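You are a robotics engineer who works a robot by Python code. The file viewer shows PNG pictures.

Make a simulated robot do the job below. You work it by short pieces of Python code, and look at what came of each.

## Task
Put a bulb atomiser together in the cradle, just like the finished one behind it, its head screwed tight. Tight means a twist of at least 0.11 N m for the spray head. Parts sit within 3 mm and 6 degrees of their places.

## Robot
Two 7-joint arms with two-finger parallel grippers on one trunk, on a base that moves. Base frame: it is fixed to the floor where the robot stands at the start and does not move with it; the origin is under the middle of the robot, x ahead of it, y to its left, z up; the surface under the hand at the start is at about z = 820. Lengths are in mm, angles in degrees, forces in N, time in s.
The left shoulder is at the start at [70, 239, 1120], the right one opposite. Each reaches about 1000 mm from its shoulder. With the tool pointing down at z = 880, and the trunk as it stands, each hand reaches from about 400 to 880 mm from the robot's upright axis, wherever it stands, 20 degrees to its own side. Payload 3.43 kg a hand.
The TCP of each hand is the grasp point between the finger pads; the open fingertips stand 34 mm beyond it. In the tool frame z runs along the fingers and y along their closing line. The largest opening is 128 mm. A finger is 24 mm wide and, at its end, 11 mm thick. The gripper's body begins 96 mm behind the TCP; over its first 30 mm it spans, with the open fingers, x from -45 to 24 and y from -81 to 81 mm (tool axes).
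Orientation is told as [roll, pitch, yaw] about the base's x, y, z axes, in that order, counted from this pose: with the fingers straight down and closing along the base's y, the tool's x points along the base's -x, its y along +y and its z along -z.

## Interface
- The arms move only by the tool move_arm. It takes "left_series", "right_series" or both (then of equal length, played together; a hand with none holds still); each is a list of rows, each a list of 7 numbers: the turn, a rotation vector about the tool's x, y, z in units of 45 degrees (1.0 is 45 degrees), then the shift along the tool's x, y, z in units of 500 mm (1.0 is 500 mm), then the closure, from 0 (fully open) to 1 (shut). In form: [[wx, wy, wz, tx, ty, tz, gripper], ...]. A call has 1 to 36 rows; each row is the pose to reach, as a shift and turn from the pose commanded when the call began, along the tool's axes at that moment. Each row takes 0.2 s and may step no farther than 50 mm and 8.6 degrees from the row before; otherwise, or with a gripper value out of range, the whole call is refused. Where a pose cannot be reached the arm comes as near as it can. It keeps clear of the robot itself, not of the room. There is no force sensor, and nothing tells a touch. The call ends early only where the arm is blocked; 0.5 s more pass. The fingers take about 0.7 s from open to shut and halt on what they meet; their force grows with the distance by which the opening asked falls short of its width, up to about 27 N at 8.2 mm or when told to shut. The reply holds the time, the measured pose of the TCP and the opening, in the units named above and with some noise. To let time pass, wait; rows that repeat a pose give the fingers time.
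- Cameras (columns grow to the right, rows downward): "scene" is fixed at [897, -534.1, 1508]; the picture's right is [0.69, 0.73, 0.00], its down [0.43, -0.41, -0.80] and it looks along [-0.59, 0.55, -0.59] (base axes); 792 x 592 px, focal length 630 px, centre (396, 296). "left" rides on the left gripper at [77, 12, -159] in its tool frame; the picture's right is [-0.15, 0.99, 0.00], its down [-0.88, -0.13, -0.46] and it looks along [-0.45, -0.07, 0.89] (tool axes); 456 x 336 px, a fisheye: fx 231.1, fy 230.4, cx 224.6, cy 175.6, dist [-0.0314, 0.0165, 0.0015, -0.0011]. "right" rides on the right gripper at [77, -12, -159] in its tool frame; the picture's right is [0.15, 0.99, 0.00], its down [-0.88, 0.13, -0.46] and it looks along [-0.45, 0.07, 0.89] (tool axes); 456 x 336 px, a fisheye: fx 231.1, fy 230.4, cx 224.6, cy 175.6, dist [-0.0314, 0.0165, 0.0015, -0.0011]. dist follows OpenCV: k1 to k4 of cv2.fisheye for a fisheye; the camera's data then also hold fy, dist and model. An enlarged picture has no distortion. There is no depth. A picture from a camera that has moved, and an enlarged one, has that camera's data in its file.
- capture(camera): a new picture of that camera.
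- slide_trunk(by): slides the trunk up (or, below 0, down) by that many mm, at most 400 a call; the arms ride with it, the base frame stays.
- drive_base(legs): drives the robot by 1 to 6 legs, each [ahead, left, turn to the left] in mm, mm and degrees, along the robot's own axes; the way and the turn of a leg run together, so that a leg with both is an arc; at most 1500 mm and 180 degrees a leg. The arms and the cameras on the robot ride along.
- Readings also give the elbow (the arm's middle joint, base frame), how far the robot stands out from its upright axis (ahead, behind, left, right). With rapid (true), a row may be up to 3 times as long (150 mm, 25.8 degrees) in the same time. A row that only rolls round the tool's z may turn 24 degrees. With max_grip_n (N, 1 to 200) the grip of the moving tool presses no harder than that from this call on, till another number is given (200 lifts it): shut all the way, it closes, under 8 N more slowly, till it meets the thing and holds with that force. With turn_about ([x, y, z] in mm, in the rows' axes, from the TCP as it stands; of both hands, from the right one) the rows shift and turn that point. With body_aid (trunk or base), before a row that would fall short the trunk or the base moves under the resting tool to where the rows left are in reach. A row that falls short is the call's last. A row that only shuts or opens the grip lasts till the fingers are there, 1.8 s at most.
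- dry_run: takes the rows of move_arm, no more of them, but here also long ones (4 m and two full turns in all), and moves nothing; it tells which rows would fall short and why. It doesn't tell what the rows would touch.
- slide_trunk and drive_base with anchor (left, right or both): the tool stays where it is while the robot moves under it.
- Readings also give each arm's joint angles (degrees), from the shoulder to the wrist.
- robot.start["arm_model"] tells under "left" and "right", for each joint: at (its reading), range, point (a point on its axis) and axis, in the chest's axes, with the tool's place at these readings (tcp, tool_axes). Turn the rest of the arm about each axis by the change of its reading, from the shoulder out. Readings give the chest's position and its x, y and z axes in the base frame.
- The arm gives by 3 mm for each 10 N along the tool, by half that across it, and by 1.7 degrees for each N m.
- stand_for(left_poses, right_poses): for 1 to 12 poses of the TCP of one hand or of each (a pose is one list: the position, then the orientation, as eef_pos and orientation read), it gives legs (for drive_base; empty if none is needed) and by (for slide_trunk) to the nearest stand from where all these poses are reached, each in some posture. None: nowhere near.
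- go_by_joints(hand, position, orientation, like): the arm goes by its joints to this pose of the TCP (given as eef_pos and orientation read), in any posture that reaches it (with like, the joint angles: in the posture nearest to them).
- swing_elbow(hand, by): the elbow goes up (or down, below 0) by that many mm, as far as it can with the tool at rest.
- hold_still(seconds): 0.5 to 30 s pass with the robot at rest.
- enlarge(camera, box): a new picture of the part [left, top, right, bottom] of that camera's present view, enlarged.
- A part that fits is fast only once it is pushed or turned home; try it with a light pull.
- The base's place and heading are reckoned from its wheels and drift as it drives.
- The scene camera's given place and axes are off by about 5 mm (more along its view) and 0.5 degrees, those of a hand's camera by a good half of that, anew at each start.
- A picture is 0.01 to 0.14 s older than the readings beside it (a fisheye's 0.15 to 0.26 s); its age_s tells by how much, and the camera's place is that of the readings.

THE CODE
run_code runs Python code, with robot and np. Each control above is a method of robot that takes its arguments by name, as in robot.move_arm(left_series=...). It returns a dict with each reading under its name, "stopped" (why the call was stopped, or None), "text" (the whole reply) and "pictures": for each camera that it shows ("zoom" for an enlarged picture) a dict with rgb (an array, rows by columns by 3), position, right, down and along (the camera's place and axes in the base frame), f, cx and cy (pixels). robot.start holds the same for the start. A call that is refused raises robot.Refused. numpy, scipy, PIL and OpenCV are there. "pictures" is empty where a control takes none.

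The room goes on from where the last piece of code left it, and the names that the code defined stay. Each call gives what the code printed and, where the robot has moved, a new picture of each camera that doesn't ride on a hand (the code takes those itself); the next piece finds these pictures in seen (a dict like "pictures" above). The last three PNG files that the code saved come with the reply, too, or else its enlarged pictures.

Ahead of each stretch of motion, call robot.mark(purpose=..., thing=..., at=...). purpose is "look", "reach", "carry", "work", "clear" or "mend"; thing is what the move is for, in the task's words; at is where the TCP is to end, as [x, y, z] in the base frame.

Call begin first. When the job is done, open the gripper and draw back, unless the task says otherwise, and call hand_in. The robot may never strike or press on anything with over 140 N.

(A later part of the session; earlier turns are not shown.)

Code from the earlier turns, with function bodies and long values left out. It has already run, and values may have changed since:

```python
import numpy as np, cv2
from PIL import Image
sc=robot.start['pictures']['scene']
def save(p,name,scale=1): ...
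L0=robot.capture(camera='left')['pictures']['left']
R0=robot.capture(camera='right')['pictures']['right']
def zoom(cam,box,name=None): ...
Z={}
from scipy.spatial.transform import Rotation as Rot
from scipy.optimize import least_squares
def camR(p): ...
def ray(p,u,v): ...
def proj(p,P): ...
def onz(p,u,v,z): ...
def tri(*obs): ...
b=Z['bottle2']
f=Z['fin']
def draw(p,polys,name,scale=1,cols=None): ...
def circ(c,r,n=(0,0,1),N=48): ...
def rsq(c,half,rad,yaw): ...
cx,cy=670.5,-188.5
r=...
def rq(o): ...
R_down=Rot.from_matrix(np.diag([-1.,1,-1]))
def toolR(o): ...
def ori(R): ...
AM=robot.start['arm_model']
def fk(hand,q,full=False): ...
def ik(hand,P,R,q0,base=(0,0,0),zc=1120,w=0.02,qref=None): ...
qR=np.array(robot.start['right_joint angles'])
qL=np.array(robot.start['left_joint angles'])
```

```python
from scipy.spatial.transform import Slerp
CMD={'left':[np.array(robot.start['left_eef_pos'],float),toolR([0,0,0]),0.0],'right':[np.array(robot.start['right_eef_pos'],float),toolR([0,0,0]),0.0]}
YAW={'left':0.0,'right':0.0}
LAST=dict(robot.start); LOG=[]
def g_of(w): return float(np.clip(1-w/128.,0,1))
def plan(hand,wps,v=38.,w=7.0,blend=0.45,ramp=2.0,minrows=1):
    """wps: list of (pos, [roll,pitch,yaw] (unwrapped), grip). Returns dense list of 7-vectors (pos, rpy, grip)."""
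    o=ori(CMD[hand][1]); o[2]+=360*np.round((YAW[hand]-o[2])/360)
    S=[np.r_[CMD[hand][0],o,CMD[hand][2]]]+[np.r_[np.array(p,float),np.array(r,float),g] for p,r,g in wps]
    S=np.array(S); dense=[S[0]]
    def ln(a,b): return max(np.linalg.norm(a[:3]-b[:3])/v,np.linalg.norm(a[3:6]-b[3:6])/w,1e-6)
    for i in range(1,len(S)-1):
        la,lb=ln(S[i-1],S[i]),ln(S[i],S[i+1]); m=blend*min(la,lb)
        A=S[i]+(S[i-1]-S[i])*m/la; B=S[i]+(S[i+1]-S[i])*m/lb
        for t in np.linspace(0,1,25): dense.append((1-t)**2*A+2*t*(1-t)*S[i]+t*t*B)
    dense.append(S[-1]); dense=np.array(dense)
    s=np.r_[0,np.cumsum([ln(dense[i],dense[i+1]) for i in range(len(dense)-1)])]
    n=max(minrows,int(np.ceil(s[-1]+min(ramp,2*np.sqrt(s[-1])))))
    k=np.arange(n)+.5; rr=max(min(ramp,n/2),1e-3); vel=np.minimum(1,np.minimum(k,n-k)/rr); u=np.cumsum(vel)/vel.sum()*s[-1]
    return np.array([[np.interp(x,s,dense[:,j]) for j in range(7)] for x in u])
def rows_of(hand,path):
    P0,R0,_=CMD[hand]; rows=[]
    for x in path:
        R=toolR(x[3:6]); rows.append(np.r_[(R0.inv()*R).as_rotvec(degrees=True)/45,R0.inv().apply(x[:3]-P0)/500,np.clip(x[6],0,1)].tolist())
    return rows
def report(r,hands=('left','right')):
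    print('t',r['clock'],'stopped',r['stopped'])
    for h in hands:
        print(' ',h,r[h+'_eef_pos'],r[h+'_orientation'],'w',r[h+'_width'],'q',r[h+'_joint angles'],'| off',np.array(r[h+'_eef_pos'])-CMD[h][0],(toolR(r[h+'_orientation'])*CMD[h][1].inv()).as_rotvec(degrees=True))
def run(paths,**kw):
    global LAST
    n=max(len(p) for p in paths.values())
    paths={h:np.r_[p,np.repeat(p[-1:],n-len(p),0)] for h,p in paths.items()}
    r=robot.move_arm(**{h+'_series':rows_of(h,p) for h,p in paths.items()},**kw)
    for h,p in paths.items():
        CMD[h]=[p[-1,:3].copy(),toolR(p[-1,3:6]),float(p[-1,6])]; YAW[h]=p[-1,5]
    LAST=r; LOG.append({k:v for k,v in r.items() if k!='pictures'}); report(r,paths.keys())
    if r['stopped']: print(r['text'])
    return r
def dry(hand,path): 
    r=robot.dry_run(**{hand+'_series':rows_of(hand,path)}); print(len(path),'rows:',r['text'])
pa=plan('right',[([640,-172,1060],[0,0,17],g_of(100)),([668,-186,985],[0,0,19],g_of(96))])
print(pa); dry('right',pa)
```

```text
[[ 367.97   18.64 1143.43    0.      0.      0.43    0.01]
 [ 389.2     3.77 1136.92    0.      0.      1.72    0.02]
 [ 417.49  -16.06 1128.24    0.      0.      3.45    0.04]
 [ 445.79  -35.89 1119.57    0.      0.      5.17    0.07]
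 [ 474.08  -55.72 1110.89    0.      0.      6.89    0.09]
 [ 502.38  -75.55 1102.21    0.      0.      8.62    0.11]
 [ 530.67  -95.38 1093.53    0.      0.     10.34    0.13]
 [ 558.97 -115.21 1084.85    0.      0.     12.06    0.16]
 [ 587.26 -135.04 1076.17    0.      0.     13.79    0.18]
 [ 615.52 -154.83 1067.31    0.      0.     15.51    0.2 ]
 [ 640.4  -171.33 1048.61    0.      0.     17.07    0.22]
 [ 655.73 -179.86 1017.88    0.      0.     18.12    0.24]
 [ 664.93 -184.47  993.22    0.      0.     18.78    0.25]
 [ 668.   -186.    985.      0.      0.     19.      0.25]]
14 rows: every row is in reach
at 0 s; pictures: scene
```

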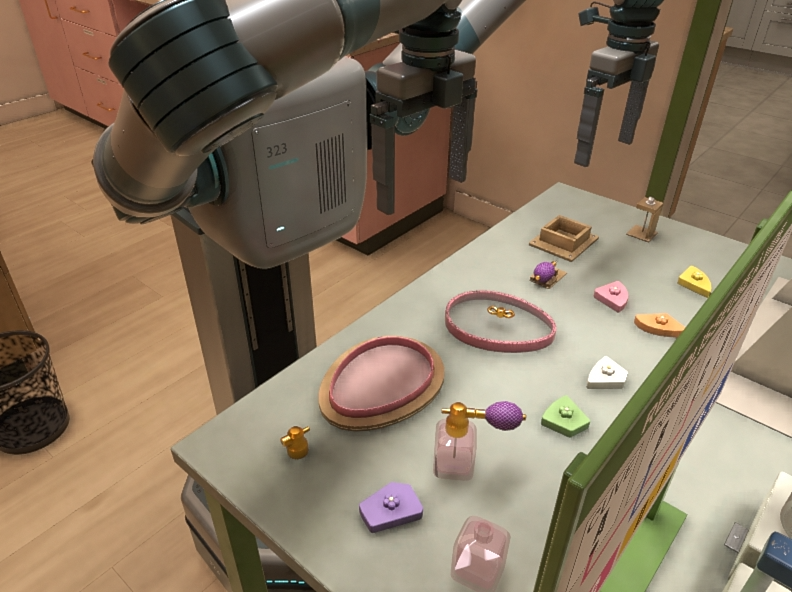

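```python
def zoom_at(cam,base,P,half):
    u,v=proj(base,P); H,W=base['rgb'].shape[:2]
    hx=half*(792/592 if cam=='scene' else 1)
    u=np.clip(u,hx,W-hx); v=np.clip(v,half,H-half)
    return zoom(cam,[int(round(u-hx)),int(round(v-half)),int(round(u+hx)),int(round(v+half))])
LM0={'purple':onz(sc,391,500,845),'green':onz(sc,566,410,845),'white':onz(sc,608,369,845),'orange':onz(sc,662,318,845),'pink':onz(sc,614,289,845),'yellow':onz(sc,696,276,845),
 'knob':onz(sc,501,309,852),'headtop':np.array([388.8,-240.6,863.6]),'fintop':np.array([551.1,-102.2,933.1]),'s1':np.array([284.1,439.2,824.7]),'s2':np.array([365.7,448,824.8]),'s3':np.array([354.9,549.4,824.3]),'s4':np.array([273.3,540.6,824.3]),'tubetop':np.array([413.8,645.1,899.6])}
print(LM0)
def inview(base,P,m=6):
    c=(np.array(P)-base['position'])@camR(base).T
    if c[2]<0.35*np.linalg.norm(c): return False
    u,v=proj(base,P);H,W=base['rgb'].shape[:2]
    return m<u<W-m and m<v<H-m
VIEWS={}
def snap(name,cam,pts,half=None):
    base=robot.capture(camera=cam)['pictures'][cam]
    d={'cam':cam,'base':base,'z':{},'read':{k:v for k,v in LAST.items() if k not in('pictures','arm_model')},'cmd':None if cam=='scene' else list(CMD[cam])}
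    for k,P in pts.items():
        if inview(base,P):
            try: d['z'][k]=zoom_at(cam,base,P,half or (49 if cam=='scene' else 28))
            except Exception as e: print(k,e)
    VIEWS[name]=d; return d
def sheet(name,pts,fn,keys=None,R=40,S=3,ncol=5):
    d=VIEWS[name]; tiles=[]; d.setdefault('org',{})
    for k,p in d['z'].items():
        if keys and k not in keys: continue
        u,v=np.round(proj(p,pts[k])).astype(int)
        im=cv2.copyMakeBorder(np.array(p['rgb']).astype(np.uint8),300,300,300,300,cv2.BORDER_CONSTANT)
        u=int(np.clip(u,-200,p['rgb'].shape[1]+200));v=int(np.clip(v,-200,p['rgb'].shape[0]+200))
        t=cv2.resize(im[v+300-R:v+300+R,u+300-R:u+300+R],None,fx=S,fy=S,interpolation=cv2.INTER_CUBIC).copy()
        cv2.putText(t,k,(3,14),0,0.5,(255,255,0),1); i=len(tiles)
        d['org'][k]=(u-R,v-R,(i%ncol)*2*R*S,(i//ncol)*2*R*S,S)
        if k in d.get('obs',{}):
            q=(np.array(d['obs'][k])-[u-R,v-R]+.5)*S-.5; cv2.drawMarker(t,tuple(np.round(q).astype(int)),(0,255,0),cv2.MARKER_CROSS,10,1)
        tiles.append(t)
    while len(tiles)%ncol: tiles.append(np.zeros_like(tiles[0]))
    Image.fromarray(np.vstack([np.hstack(tiles[i:i+ncol]) for i in range(0,len(tiles),ncol)])).save(fn)
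def pick(name,**pts):
    d=VIEWS[name]; d.setdefault('obs',{})
    for k,(x,y) in pts.items():
        u0,v0,ox,oy,S=d['org'][k]; d['obs'][k]=(u0+(x-ox+.5)/S-.5,v0+(y-oy+.5)/S-.5)
snap('S0','scene',LM0);snap('L0','left',LM0);snap('R0','right',LM0)
sheet('S0',LM0,'z1.png');sheet('L0',LM0,'z2.png');sheet('R0',LM0,'z3.png')
```

```text
{'purple': array([ 547.35, -212.82,  845.  ]), 'green': array([608.52,  70.42, 845.  ]), 'white': array([603.54, 188.83, 845.  ]), 'orange': array([598.22, 366.09, 845.  ]), 'pink': array([497.54, 381.52, 845.  ]), 'yellow': array([579.62, 528.46, 845.  ]), 'knob': array([400.83, 179.91, 852.  ]), 'headtop': array([ 388.8, -240.6,  863.6]), 'fintop': array([ 551.1, -102.2,  933.1]), 's1': array([284.1, 439.2, 824.7]), 's2': array([365.7, 448. , 824.8]), 's3': array([354.9, 549.4, 824.3]), 's4': array([273.3, 540.6, 824.3]), 'tubetop': array([413.8, 645.1, 899.6])}
at 0 s; pictures: z1.png, z2.png, z3.png
```

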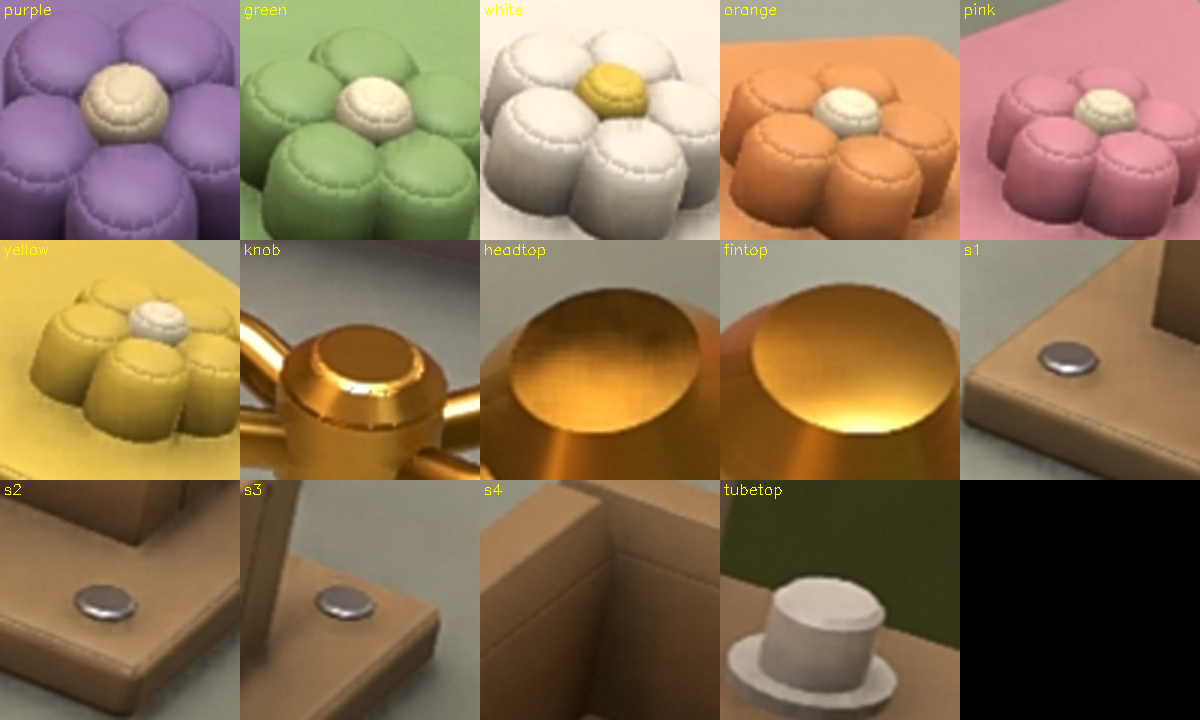

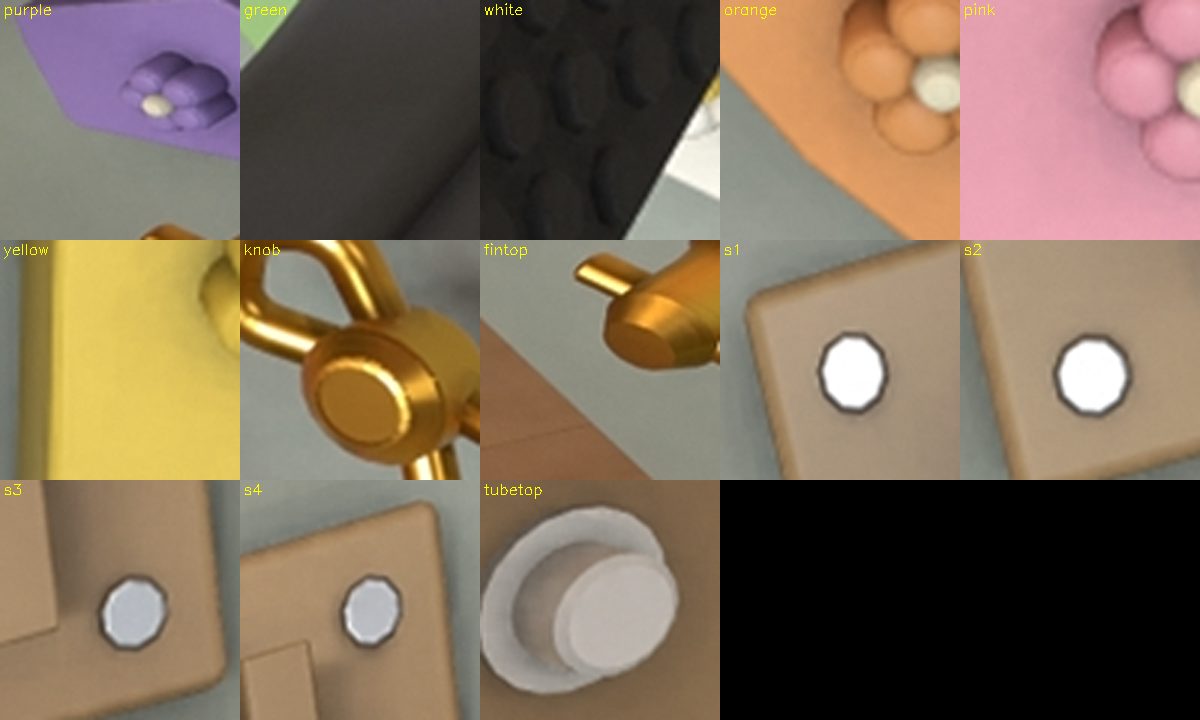

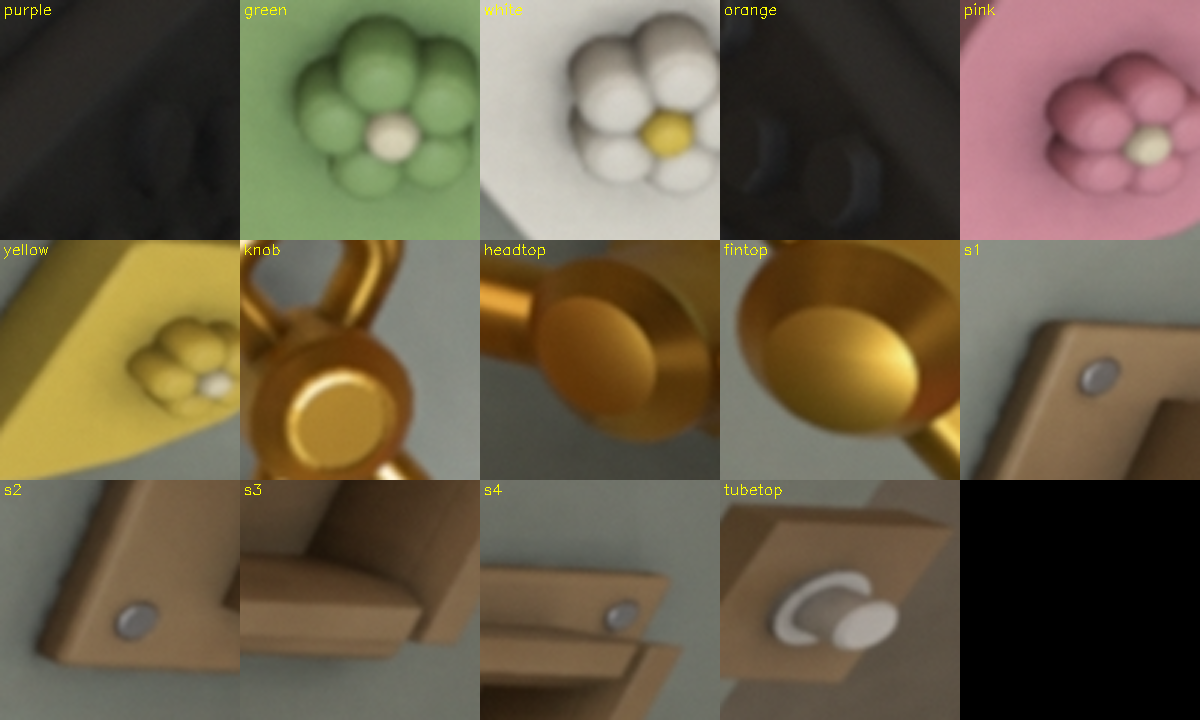

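```python
pick('S0',purple=(124,100),green=(374,106),white=(612,90),orange=(847,111),pink=(1105,110),yellow=(158,322),knob=(368,352),headtop=(605,360),fintop=(854,358),s1=(1068,356),s2=(105,602),s3=(345,601),tubetop=(829,599))
pick('L0',purple=(155,105),orange=(938,86),knob=(361,402),fintop=(640,342),s1=(853,372),s2=(1092,375),s3=(133,612),s4=(371,611),tubetop=(621,612))
pick('R0',green=(392,137),white=(667,134),pink=(1148,146),yellow=(215,385),knob=(341,420),headtop=(597,356),fintop=(840,370),s1=(1100,376),s2=(137,621),s4=(622,615),tubetop=(866,625))
LM=dict(LM0)
# bundle adjustment: mount error per camera (6), pose noise per hand view (6), landmarks
CAL={c:np.zeros(6) for c in('scene','left','right')}; VERR={}
def corrected(p,cam,view=None,cal=None,verr=None):
    cal=CAL[cam] if cal is None else cal
    M=camR(p); pos=np.array(p['position'],float)+M.T@cal[:3]; M2=Rot.from_rotvec(cal[3:],degrees=True).as_matrix()@M
    e=(VERR.get(view) if verr is None else verr)
    if e is not None:
        pos=pos+e[:3]; M2=M2@Rot.from_rotvec(e[3:],degrees=True).as_matrix().T
    q=dict(p); q['position']=pos; q['right'],q['down'],q['along']=M2; return q
def BA(names=None,verbose=True):
    names=names or [n for n in VIEWS if VIEWS[n].get('obs')]
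    cnt={}
    for n in names:
        for k in VIEWS[n]['obs']: cnt[k]=cnt.get(k,0)+1
    ks=[k for k in cnt if cnt[k]>1]; hv=[n for n in names if VIEWS[n]['cam']!='scene']; cams=list(CAL)
    x0=np.r_[np.concatenate([CAL[c] for c in cams]),np.zeros(6*len(hv)),np.concatenate([LM[k] for k in ks])]
    sig={'scene':[4,4,7,.4,.4,.4],'left':[2.5,2.5,3.5,.25,.25,.25],'right':[2.5,2.5,3.5,.25,.25,.25]}
    def un(x): return {c:x[6*i:6*i+6] for i,c in enumerate(cams)},{n:x[18+6*i:24+6*i] for i,n in enumerate(hv)},{k:x[18+6*len(hv)+3*i:21+6*len(hv)+3*i] for i,k in enumerate(ks)}
    def f(x,det=False):
        cal,ve,lm=un(x); res=[cal[c]/sig[c] for c in cams]+[ve[n]/np.array([.6,.6,.6,.12,.12,.12]) for n in hv]; D={}
        for n in names:
            d=VIEWS[n]
            for k,uv in d['obs'].items():
                if k in lm:
                    e=proj(corrected(d['z'][k],d['cam'],cal=cal[d['cam']],verr=ve.get(n,np.zeros(6))),lm[k])-uv; res.append(e/1.0); D[n,k]=e
        return D if det else np.concatenate(res)
    s=least_squares(f,x0,loss='soft_l1',f_scale=2); cal,ve,lm=un(s.x); CAL.update(cal);VERR.update(ve);LM.update(lm)
    if verbose:
        sd=np.sqrt(np.diag(np.linalg.inv(s.jac.T@s.jac)))
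        for i,c in enumerate(cams): print(c,cal[c],'+-',sd[6*i:6*i+6])
        print(ve);print(lm); D=f(s.x,True); print('rms',np.sqrt(np.mean(np.square(list(D.values())))),{k:v for k,v in D.items() if np.linalg.norm(v)>1.5})
BA()
sheet('L0',LM,'z2.png',R=40)
Z['S_rf']=zoom('scene',[355,125,487,224],'z1.png')
Z['S_lf']=zoom('scene',[545,80,677,179],'z3.png')
```

```text
scene [-3.3   0.59 -1.14 -0.03 -0.24  0.28] +- [3.01 3.1  5.37 0.16 0.16 0.2 ]
left [-0.25  0.73 -2.25  0.01  0.13  0.1 ] +- [2.27 2.04 2.65 0.19 0.19 0.17]
right [ 1.26  0.08  2.96 -0.11 -0.    0.19] +- [2.01 1.9  2.51 0.19 0.18 0.17]
{'L0': array([ 0.01, -0.02,  0.08, -0.04,  0.  ,  0.01]), 'R0': array([ 0.03,  0.08, -0.07, -0.02,  0.02,  0.04])}
{'purple': array([ 547.17, -210.89,  844.45]), 'green': array([608.51,  75.48, 843.96]), 'white': array([602.05, 197.21, 843.87]), 'orange': array([597.56, 374.05, 844.07]), 'pink': array([497.32, 391.14, 843.91]), 'yellow': array([578.14, 547.01, 843.92]), 'knob': array([404.58, 177.7 , 857.2 ]), 'headtop': array([ 389.35, -239.7 ,  861.96]), 'fintop': array([551.46, -99.98, 932.08]), 's1': array([284.81, 438.47, 827.85]), 's2': array([366.29, 447.23, 827.74]), 's3': array([355.36, 548.55, 827.72]), 'tubetop': array([414.1 , 644.54, 903.35]), 's4': array([274.01, 539.62, 828.1 ])}
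rms 0.2264947080406115 {}
at 0 s; pictures: z2.png, z1.png, z3.png
```

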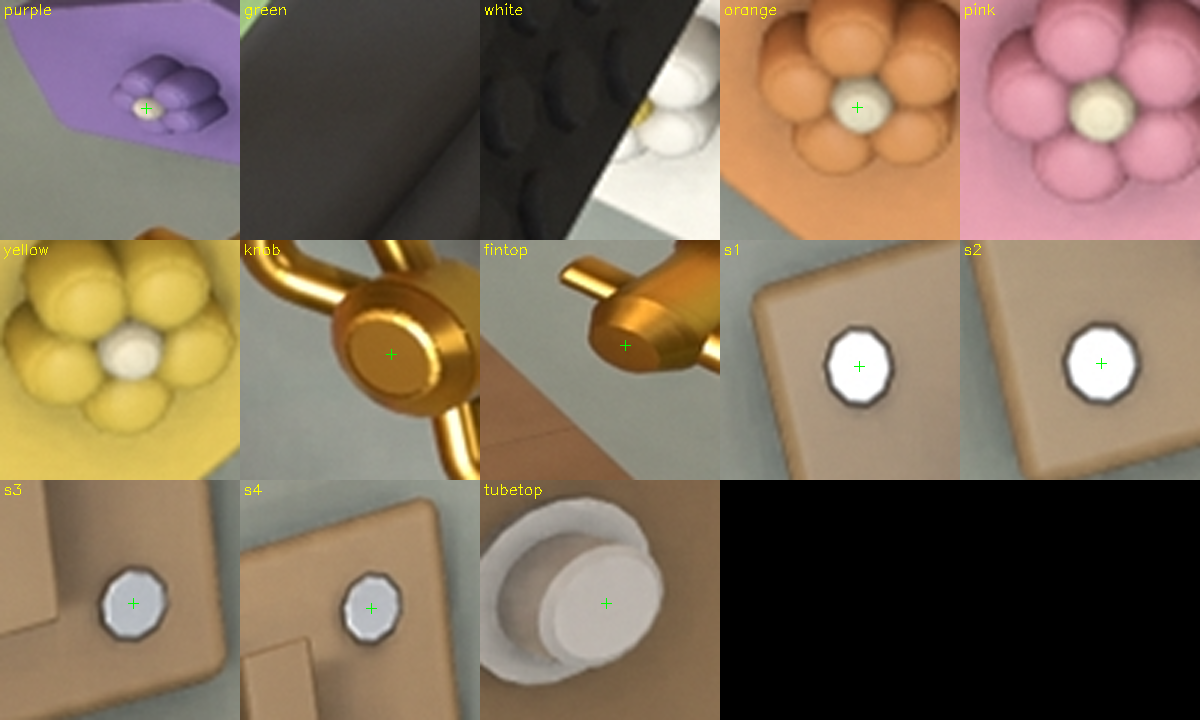

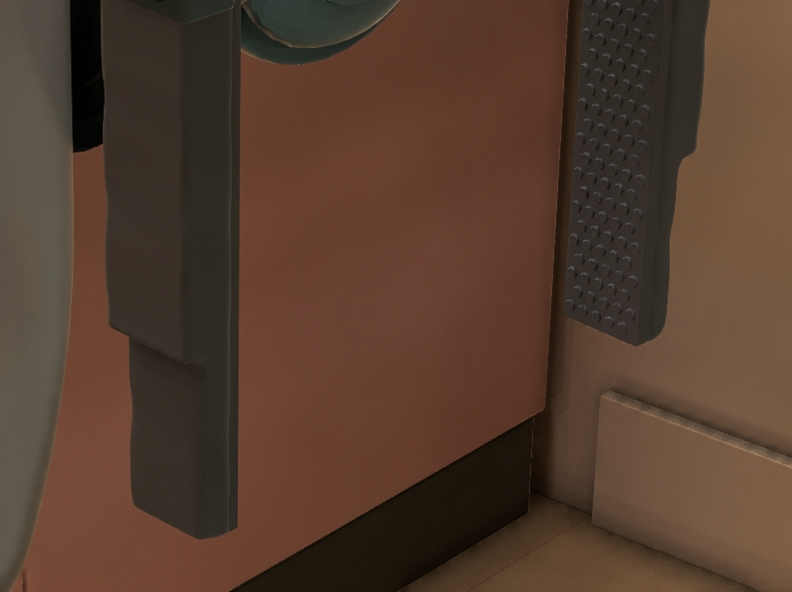

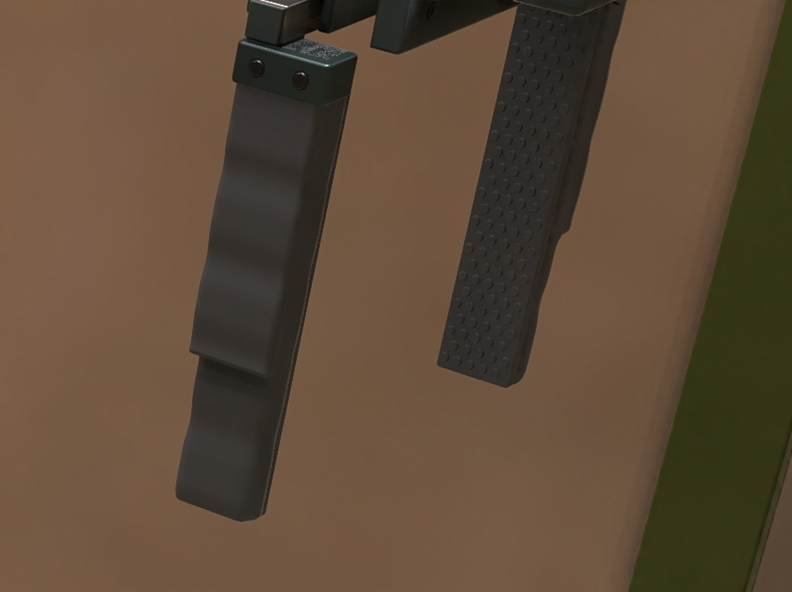

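```python
def toolpts(r,hand,pts): return np.array(r[hand+'_eef_pos'])+toolR(r[hand+'_orientation']).apply(pts)
for hand,nm in(('left','L0'),('right','R0')):
    w=LAST[hand+'_width']/2
    TP={'f%s%s'%(a,b_):toolpts(LAST,hand,[sx*12,sy*w,34]) for a,sx in(('P',1),('M',-1)) for b_,sy in(('P',1),('M',-1))}
    snap(nm+'f',hand,TP); sheet(nm+'f',TP,'z1.png' if hand=='left' else 'z2.png',R=60,S=2,ncol=4)
    im=np.array(Image.open('z1.png' if hand=='left' else 'z2.png')).astype(float); Image.fromarray((255*(im/255)**0.55).astype(np.uint8)).save('z1.png' if hand=='left' else 'z2.png')
for hand,k in(('right','S_rf'),('left','S_lf')):
    print(proj(corrected(Z[k],'scene'),toolpts(LAST,hand,[[12,64,34],[-12,64,34],[-12,-64,34]])))
```

```text
[[566.47 307.18]
 [641.47 340.43]
 [246.12 517.91]]
[[440.99 361.83]
 [513.28 385.24]
 [273.99 510.81]]
at 0 s; pictures: z1.png, z2.png
```

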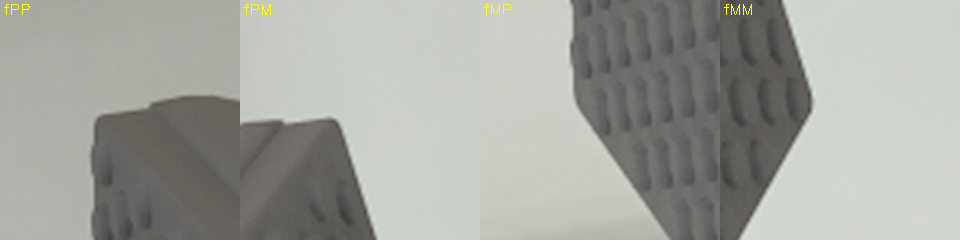

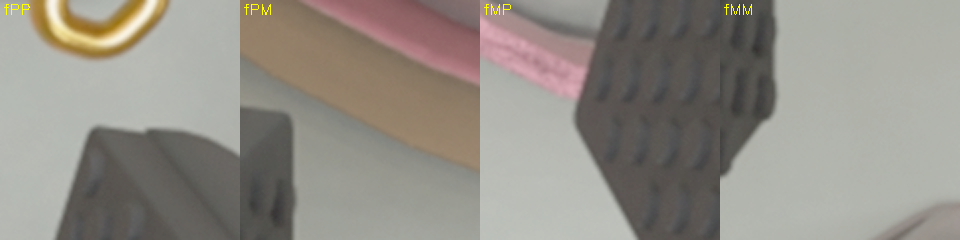

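```python
pick('L0f',fPP=(95,117),fPM=(338,118),fMP=(575,100),fMM=(813,104))
pick('R0f',fPP=(93,126),fPM=(292,113),fMP=(574,120),fMM=(774,113))
TOBS=[]  # (picture, cam, hand, handview, reading, sx, sy, uv)
def add_tool(nm,hand,hv):
    d=VIEWS[nm]
    for k,uv in d.pop('obs').items():
        TOBS.append((d['z'][k],d['cam'],hand,hv,d['read'],1 if k[1]=='P' else -1,1 if k[2]=='P' else -1,np.array(uv)))
add_tool('L0f','left','L0');add_tool('R0f','right','R0')
rd=VIEWS['S0']['read']
for hand,k,hv,o in(('right','S_rf','R0',[(565,315),(638,346),(238,527)]),('left','S_lf','L0',[(437,366),(507,388),(266,514)])):
    for (sx,sy),uv in zip([(1,1),(-1,1),(-1,-1)],o): TOBS.append((Z[k],'scene',hand,hv,rd,sx,sy,np.array(uv,float)))
MOUNT={'left':(np.array([77,12,-159.]),np.array([[-0.15,0.99,0],[-0.88,-0.13,-0.46],[-0.45,-0.07,0.89]])),'right':(np.array([77,-12,-159.]),None)}
for hand,p in(('left',L0),('right',R0)):
    Rt=toolR(rd[hand+'_orientation']); print(hand,Rt.inv().apply(p['position']-np.array(rd[hand+'_eef_pos'])),np.round(Rt.inv().apply(camR(p)),4).tolist())
```

```text
left [  77.8    11.61 -159.12] [[-0.147, 0.9891, 0.0026], [-0.8823, -0.13, -0.4523], [-0.4471, -0.0688, 0.8918]]
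right [  76.87  -13.15 -156.62] [[0.146, 0.9893, -0.0033], [-0.88, 0.1283, -0.4573], [-0.452, 0.0697, 0.8893]]
at 0 s; pictures: none, as the robot has not moved
```

```python
def mountR(sg,az=8.38,el=27.03):
    a=np.radians(az);e=np.radians(el)
    return np.array([[-sg*np.sin(a),np.cos(a),0],[-np.cos(e)*np.cos(a),-sg*np.cos(e)*np.sin(a),-np.sin(e)],[-np.sin(e)*np.cos(a),-sg*np.sin(e)*np.sin(a),np.cos(e)]])
MOUNT={'left':(np.array([77,12,-159.]),mountR(1)),'right':(np.array([77,-12,-159.]),mountR(-1))}
def tool_from_cam(p,hand,e=None):
    t,M=MOUNT[hand]; C=camR(p); pos=np.array(p['position'],float)
    if e is not None: pos=pos+e[:3]; C=C@Rot.from_rotvec(e[3:],degrees=True).as_matrix().T
    R=Rot.from_matrix(C.T@M); return pos-R.apply(t),R
for hand,p in(('left',L0),('right',R0)):
    P,R=tool_from_cam(p,hand); print(hand,P,ori(R))
FING=np.array([12.,0,34.])
def BA(names=None,verbose=True,sv=(.4,.06)):
    names=names or [n for n in VIEWS if VIEWS[n].get('obs')]
    cnt={}
    for n in names:
        for k in VIEWS[n]['obs']: cnt[k]=cnt.get(k,0)+1
    ks=[k for k in cnt if cnt[k]>1]; hv=[n for n in names if VIEWS[n]['cam']!='scene']
    hv+=sorted({t[3] for t in TOBS}-set(hv)); cams=list(CAL); N=18+6*len(hv)
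    x0=np.r_[np.concatenate([CAL[c] for c in cams]),np.concatenate([VERR.get(n,np.zeros(6)) for n in hv]),FING,ODO,np.concatenate([LM[k] for k in ks])]
    sig={'scene':[4,4,7,.4,.4,.4],'left':[2.5,2.5,3.5,.25,.25,.25],'right':[2.5,2.5,3.5,.25,.25,.25]}
    def un(x): return {c:x[6*i:6*i+6] for i,c in enumerate(cams)},{n:x[18+6*i:24+6*i] for i,n in enumerate(hv)},x[N:N+3],x[N+3:N+6],{k:x[N+6+3*i:N+9+3*i] for i,k in enumerate(ks)}
    def f(x,det=False):
        cal,ve,fg,od,lm=un(x); res=[cal[c]/sig[c] for c in cams]+[ve[n]/np.repeat(sv,3) for n in hv]+[(fg-[12,0,34])/[.7,.7,.4],od/[20,20,2]]; D={}
        for n in names:
            d=VIEWS[n]; cp=corrected(d['base'],d['cam'],cal=cal[d['cam']],verr=ve.get(n,np.zeros(6)))
            for k,uv in d['obs'].items():
                if k in lm:
                    q=dict(d['z'][k]); q.update({a:cp[a] for a in('position','right','down','along')})
                    P=lm[k]
                    if d.get('drove') and d['cam']!='scene': P=w2o(P,od)
                    e=proj(q,P)-uv; res.append(e/max(1.0,q['f']/1500 if d['cam']!='scene' else 1)); D[n,k]=e
        for i,(p,cam,hand,h,rd,sx,sy,uv) in enumerate(TOBS):
            P,R=tool_from_cam(VIEWS[h]['base'],hand,ve[h]); X=P+R.apply([sx*fg[0],sy*(rd[hand+'_width']/2+fg[1]),fg[2]])
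            if cam=='scene' and VIEWS[h].get('drove'): X=o2w(X,od)
            e=proj(corrected(p,cam,cal=cal[cam],verr=ve[h] if cam!='scene' else np.zeros(6)),X)-uv; res.append(e/1.5); D[h,cam,i]=e
        return D if det else np.concatenate(res)
    s=least_squares(f,x0,loss='soft_l1',f_scale=2); cal,ve,fg,od,lm=un(s.x); CAL.update(cal);VERR.update(ve);LM.update(lm);FING[:]=fg;ODO[:]=od
    if verbose:
        sd=np.sqrt(np.diag(np.linalg.inv(s.jac.T@s.jac)))
        for i,c in enumerate(cams): print(c,cal[c],'+-',sd[6*i:6*i+6])
        print('fing',fg,'odo',od,sd[N+3:N+6]);print(ve);print(lm); D=f(s.x,True); print('rms',np.sqrt(np.mean(np.square(list(D.values())))),{k:v for k,v in D.items() if np.linalg.norm(v)>1.5})
ODO=np.zeros(3); OC=np.array([320.,497,0])
def w2o(P,od=None):
    od=ODO if od is None else od
    return Rot.from_euler('z',od[2],degrees=True).apply(np.array(P,float)-OC)+OC+[od[0],od[1],0]
def o2w(P,od=None):
    od=ODO if od is None else od
    return Rot.from_euler('z',-od[2],degrees=True).apply(np.array(P,float)-OC-[od[0],od[1],0])+OC
BA()
```

```text
left [ 400.05  429.25 1097.43] [-0.03  0.06  0.02]
right [ 361.44   23.06 1143.47] [ 0.02 -0.05  0.01]
scene [-3.44  2.87  2.   -0.19 -0.32  0.35] +- [1.41 1.91 2.48 0.12 0.09 0.11]
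left [ 0.56 -0.12 -2.61 -0.02  0.03 -0.02] +- [0.44 0.62 0.7  0.16 0.11 0.07]
right [ 1.83 -0.04  4.28 -0.13 -0.18  0.08] +- [0.39 0.59 0.68 0.16 0.1  0.07]
fing [11.68  0.63 33.96] odo [-0.  0.  0.] [20. 20.  2.]
{'L0': array([ 0.36, -0.05,  0.02, -0.02, -0.02,  0.04]), 'R0': array([-0.34,  0.08,  0.  , -0.  ,  0.03,  0.03])}
{'purple': array([ 546.32, -208.27,  843.05]), 'green': array([607.69,  77.7 , 843.43]), 'white': array([601.29, 199.26, 843.76]), 'orange': array([596.85, 376.03, 844.46]), 'pink': array([496.79, 393.  , 844.54]), 'yellow': array([577.56, 548.67, 845.  ]), 'knob': array([404.06, 179.95, 856.98]), 'headtop': array([ 388.69, -236.99,  860.51]), 'fintop': array([550.68, -97.8 , 930.87]), 's1': array([284.57, 440.58, 828.71]), 's2': array([365.91, 449.28, 828.58]), 's3': array([355.07, 550.37, 828.98]), 'tubetop': array([413.77, 645.9 , 904.81]), 's4': array([273.92, 541.47, 829.55])}
rms 0.4640550891619625 {('L0', 'left', 2): array([-0.34,  1.5 ]), ('R0', 'right', 7): array([-0.75, -2.08])}
at 0 s; pictures: none, as the robot has not moved
```

```python
CMD['left'][0]=np.array([400.05,429.25,1097.43]);CMD['right'][0]=np.array([361.44,23.06,1143.47])
def C(p,cam,view=None): return corrected(p,cam,view)
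for z in (893,897,901): print(onz(C(Z['bottle'],'scene'),415,202,z))
robot.mark(purpose='reach',thing='bottle',at=[668,-184,887])
pa=plan('right',[([642,-170,1055],[0,0,17],g_of(100)),([668,-184,975],[0,0,19],g_of(96))])
r=run({'right':pa})
print(r['pictures'].keys())
d=snap('R1','right',LM); P,R=tool_from_cam(d['base'],'right'); print(P,ori(R))
save(d['base'],'z1.png',2)
Z['R1_bottle']=zoom_at('right',d['base'],[668,-184,870],50); save(Z['R1_bottle'],'z2.png',2)
sheet('R1',LM,'z3.png',R=60,S=2)
```

```text
[ 668.53 -183.1   893.  ]
[ 670.01 -185.41  897.  ]
[ 671.49 -187.73  901.  ]
t 4.2 stopped None
  right [668.1, -185.1, 975.3] [0.1, -0.2, 19.0] w 96.1 q [98.8, 32.5, -89.2, 87.1, -83.1, 95.6, -144.0] | off [ 0.1 -1.1  0.3] [ 0.16 -0.16  0.  ]
dict_keys([])
[ 666.13 -185.52  975.99] [ 0.04 -0.21 18.98]
at 4 s; pictures: scene, z1.png, z2.png, z3.png
```

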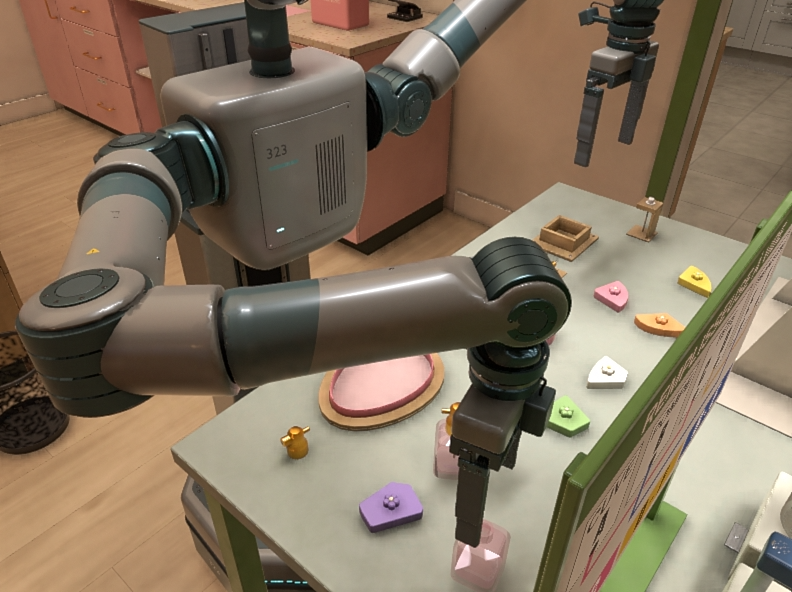

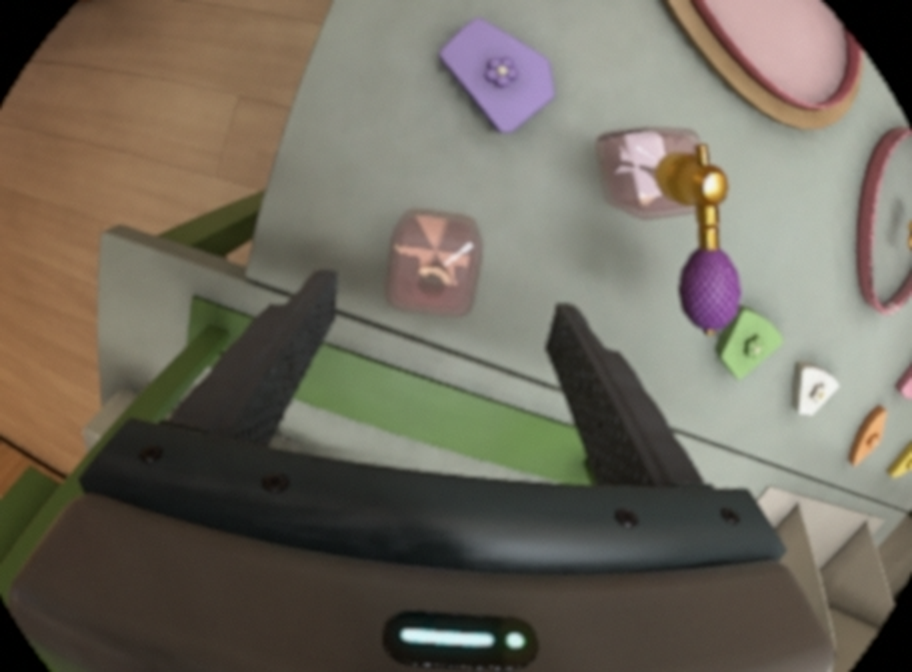

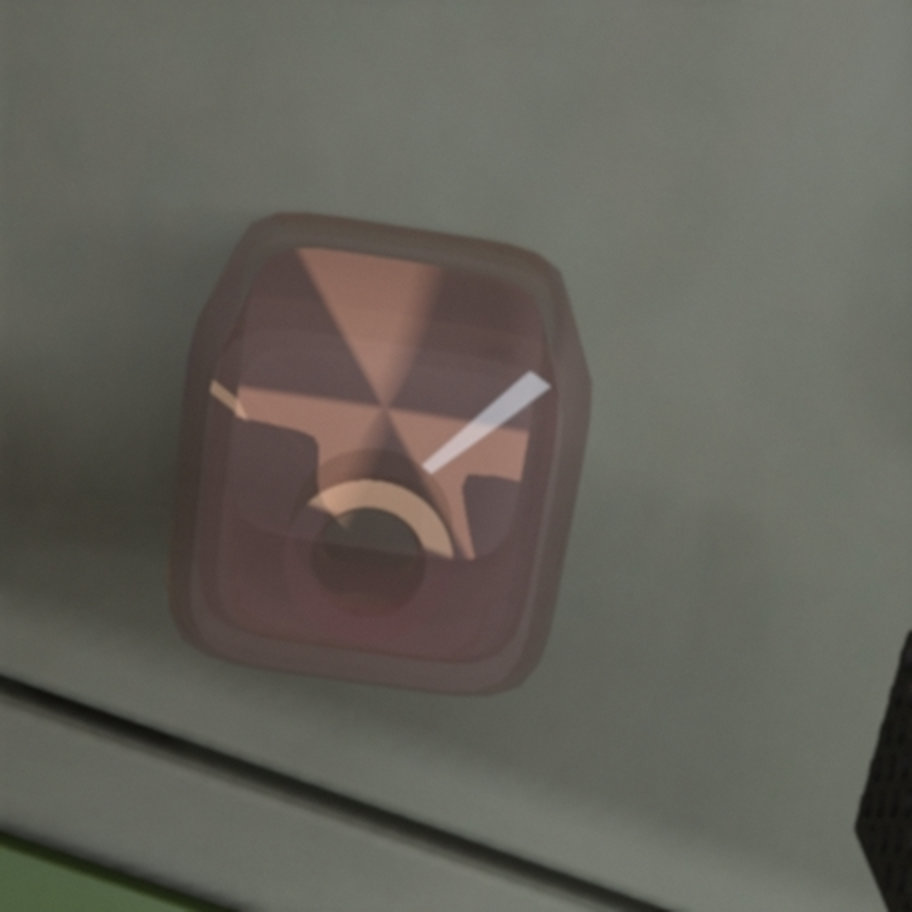

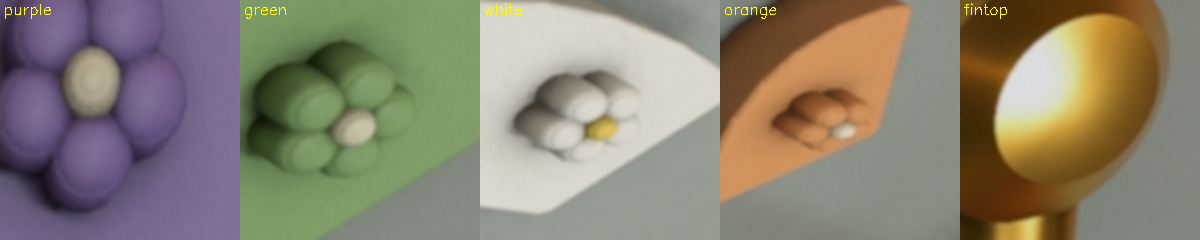

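```python
pick('R1',purple=(92,81),green=(353,128),white=(601,129),orange=(843,131),fintop=(1077,99))
BA(sv=(.8,.1))
Z['S1_f']=zoom('scene',[425,462,557,561],'z3.png')
Z['R1_fin']=zoom('right',[285,55,395,175]); save(Z['R1_fin'],'z2.png',2)
b1=C(Z['R1_bottle'],'right','R1'); bs=C(Z['bottle'],'scene')
print('neck hole top',tri((b1,(369+.5)/2-.5,(562+.5)/2-.5),(bs,415.5,203)))
P,R=tool_from_cam(VIEWS['R1']['base'],'right',VERR['R1']);print(P,ori(R))
print(proj(C(Z['S1_f'],'scene'),P+R.apply([[-11.7,-48.6,34],[11.7,48.6,34],[-11.7,48.6,34]])))
```

```text
scene [-4.83  1.55 -0.09 -0.12 -0.35  0.25] +- [1.55 1.64 1.92 0.1  0.1  0.1 ]
left [ 0.81 -0.03 -2.84 -0.04  0.1  -0.06] +- [0.5  0.59 0.67 0.15 0.12 0.07]
right [ 2.24 -0.15  4.   -0.09 -0.07  0.1 ] +- [0.4  0.55 0.62 0.14 0.1  0.07]
fing [11.69  0.71 33.98] odo [ 0.  0. -0.] [20. 20.  2.]
{'L0': array([ 0.82, -0.22, -0.01, -0.05, -0.03,  0.03]), 'R0': array([-0.92, -0.18,  0.47, -0.02,  0.03, -0.02]), 'R1': array([ 0.16,  0.58, -0.41, -0.02, -0.01,  0.08])}
{'purple': array([ 545.78, -209.8 ,  843.31]), 'green': array([607.93,  76.48, 843.46]), 'white': array([601.64, 198.28, 843.66]), 'orange': array([597.42, 375.2 , 844.19]), 'pink': array([497.23, 392.43, 844.11]), 'yellow': array([578.37, 548.18, 844.37]), 'knob': array([404.04, 179.18, 856.95]), 'headtop': array([ 387.96, -238.36,  860.94]), 'fintop': array([550.45, -99.02, 931.27]), 's1': array([284.8 , 440.21, 828.22]), 's2': array([366.27, 448.81, 828.09]), 's3': array([355.56, 550.09, 828.34]), 'tubetop': array([414.5 , 645.78, 904.11]), 's4': array([274.24, 541.35, 828.64])}
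rms 0.42324544136699543 {('R0', 'right', 7): array([-0.62, -2.27])}
neck hole top (array([ 671.66, -190.1 ,  902.15]), array([0.31, 0.31]))
[ 666.28 -184.9   975.59] [ 0.02 -0.22 19.06]
[[331.89 468.46]
 [404.88  -0.93]
 [524.61  46.39]]
at 4 s; pictures: z3.png, z2.png
```

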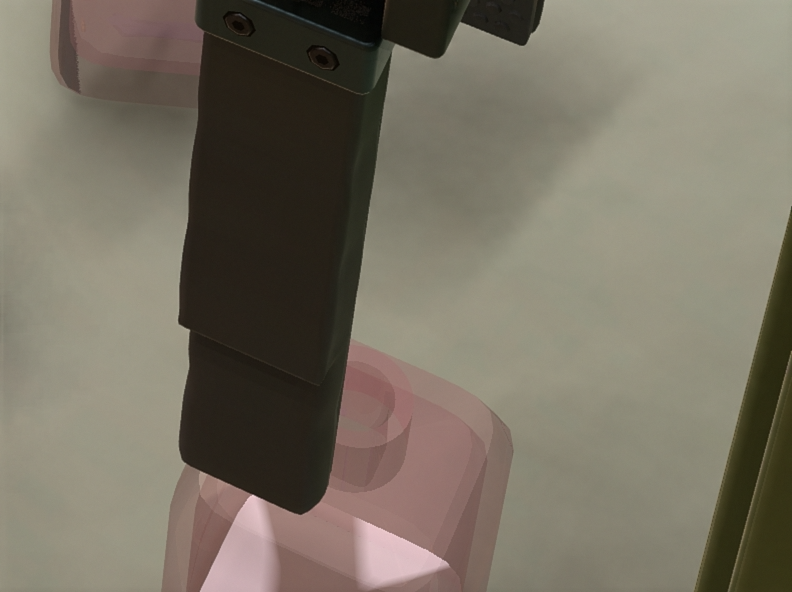

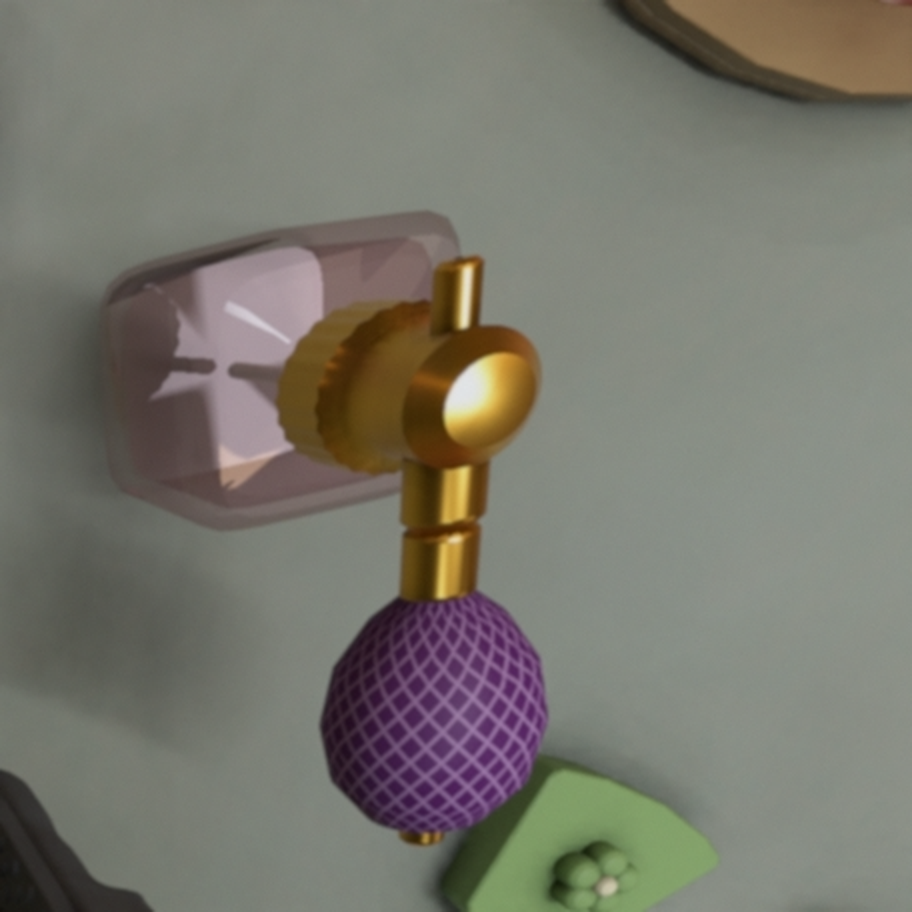

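```python
h=lambda u,v:((u+.5)/2-.5,(v+.5)/2-.5)
print('bottom edge',[onz(b1,*h(u,v),820) for u,v in[(300,211),(505,241)]])
print('shoulder far edge',[onz(b1,*h(u,v),876) for u,v in[(225,663),(455,695)]],'left',[onz(b1,*h(u,v),876) for u,v in[(192,350),(167,585)]],'right',[onz(b1,*h(u,v),876) for u,v in[(591,405),(549,635)]])
cx,cy=671.7,-190.1
mod=[rsq([cx,cy,820],26,8,19.5),rsq([cx,cy,876],26,8,19.5),circ([cx,cy,902.1],10.3),circ([cx,cy,902.1],7),circ([cx,cy,888],10.3)]
draw(b1,mod,'z1.png',2);draw(C(Z['bottle2'],'scene'),mod,'z2.png',1.3)
fs=C(Z['fin'],'scene');fr=C(Z['R1_fin'],'right','R1')
T0=LM['fintop']
for nm,a,bb in[('noz',(162,154),(463,262)),('gap',(361,169),(441,524)),('ferrule end',(422,175),(438,592)),('bulb',(536,185),(435,712)),('end',(667,195),(421,838)),('tube tip',(236,437),(229,370))]:
    P,e=tri((fs,*a),(fr,*h(*bb))); print(nm,P,e,P-T0,np.hypot(*(P-T0)[:2]),np.degrees(np.arctan2((P-T0)[1],(P-T0)[0])))
cx,cy=T0[:2]
mod=[rsq([cx,cy,820],26,8,40),rsq([cx,cy,876],26,8,40),circ([cx,cy,889.5],14.3),circ([cx,cy,905],14.3),circ([cx,cy,926],10.7),circ([cx,cy,931.3],6.8)]
draw(fs,mod,'z3.png',1.3)
```

```text
bottom edge [array([ 652.5 , -214.78,  820.  ]), array([ 641.87, -184.73,  820.  ])]
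shoulder far edge [array([ 702.57, -198.37,  876.  ]), array([ 691.95, -167.51,  876.  ])] left [array([ 664.77, -220.42,  876.  ]), array([ 695.77, -210.25,  876.  ])] right [array([ 647.05, -170.86,  876.  ]), array([ 677.88, -160.11,  876.  ])]
noz [ 534.26 -111.21  919.17] [0.2 0.2] [-16.18 -12.18 -12.11] 20.255516730350728 -143.0313892201152
gap [567.05 -85.83 921.55] [0.06 0.06] [16.6  13.19 -9.73] 21.205949485826977 38.47621259195319
ferrule end [576.04 -76.59 919.99] [0.08 0.08] [ 25.6   22.44 -11.29] 34.03858505052389 41.2378878645895
bulb [593.32 -59.69 918.41] [0.18 0.18] [ 42.88  39.33 -12.87] 58.18438767864585 42.532879744318656
end [614.58 -43.49 919.75] [0.21 0.21] [ 64.14  55.54 -11.52] 84.83855864625183 40.88986613065625
tube tip [551.18 -99.39 832.7 ] [0.29 0.29] [  0.73  -0.37 -98.57] 0.8192321289888015 -26.736042982430877
at 4 s; pictures: z1.png, z2.png, z3.png
```

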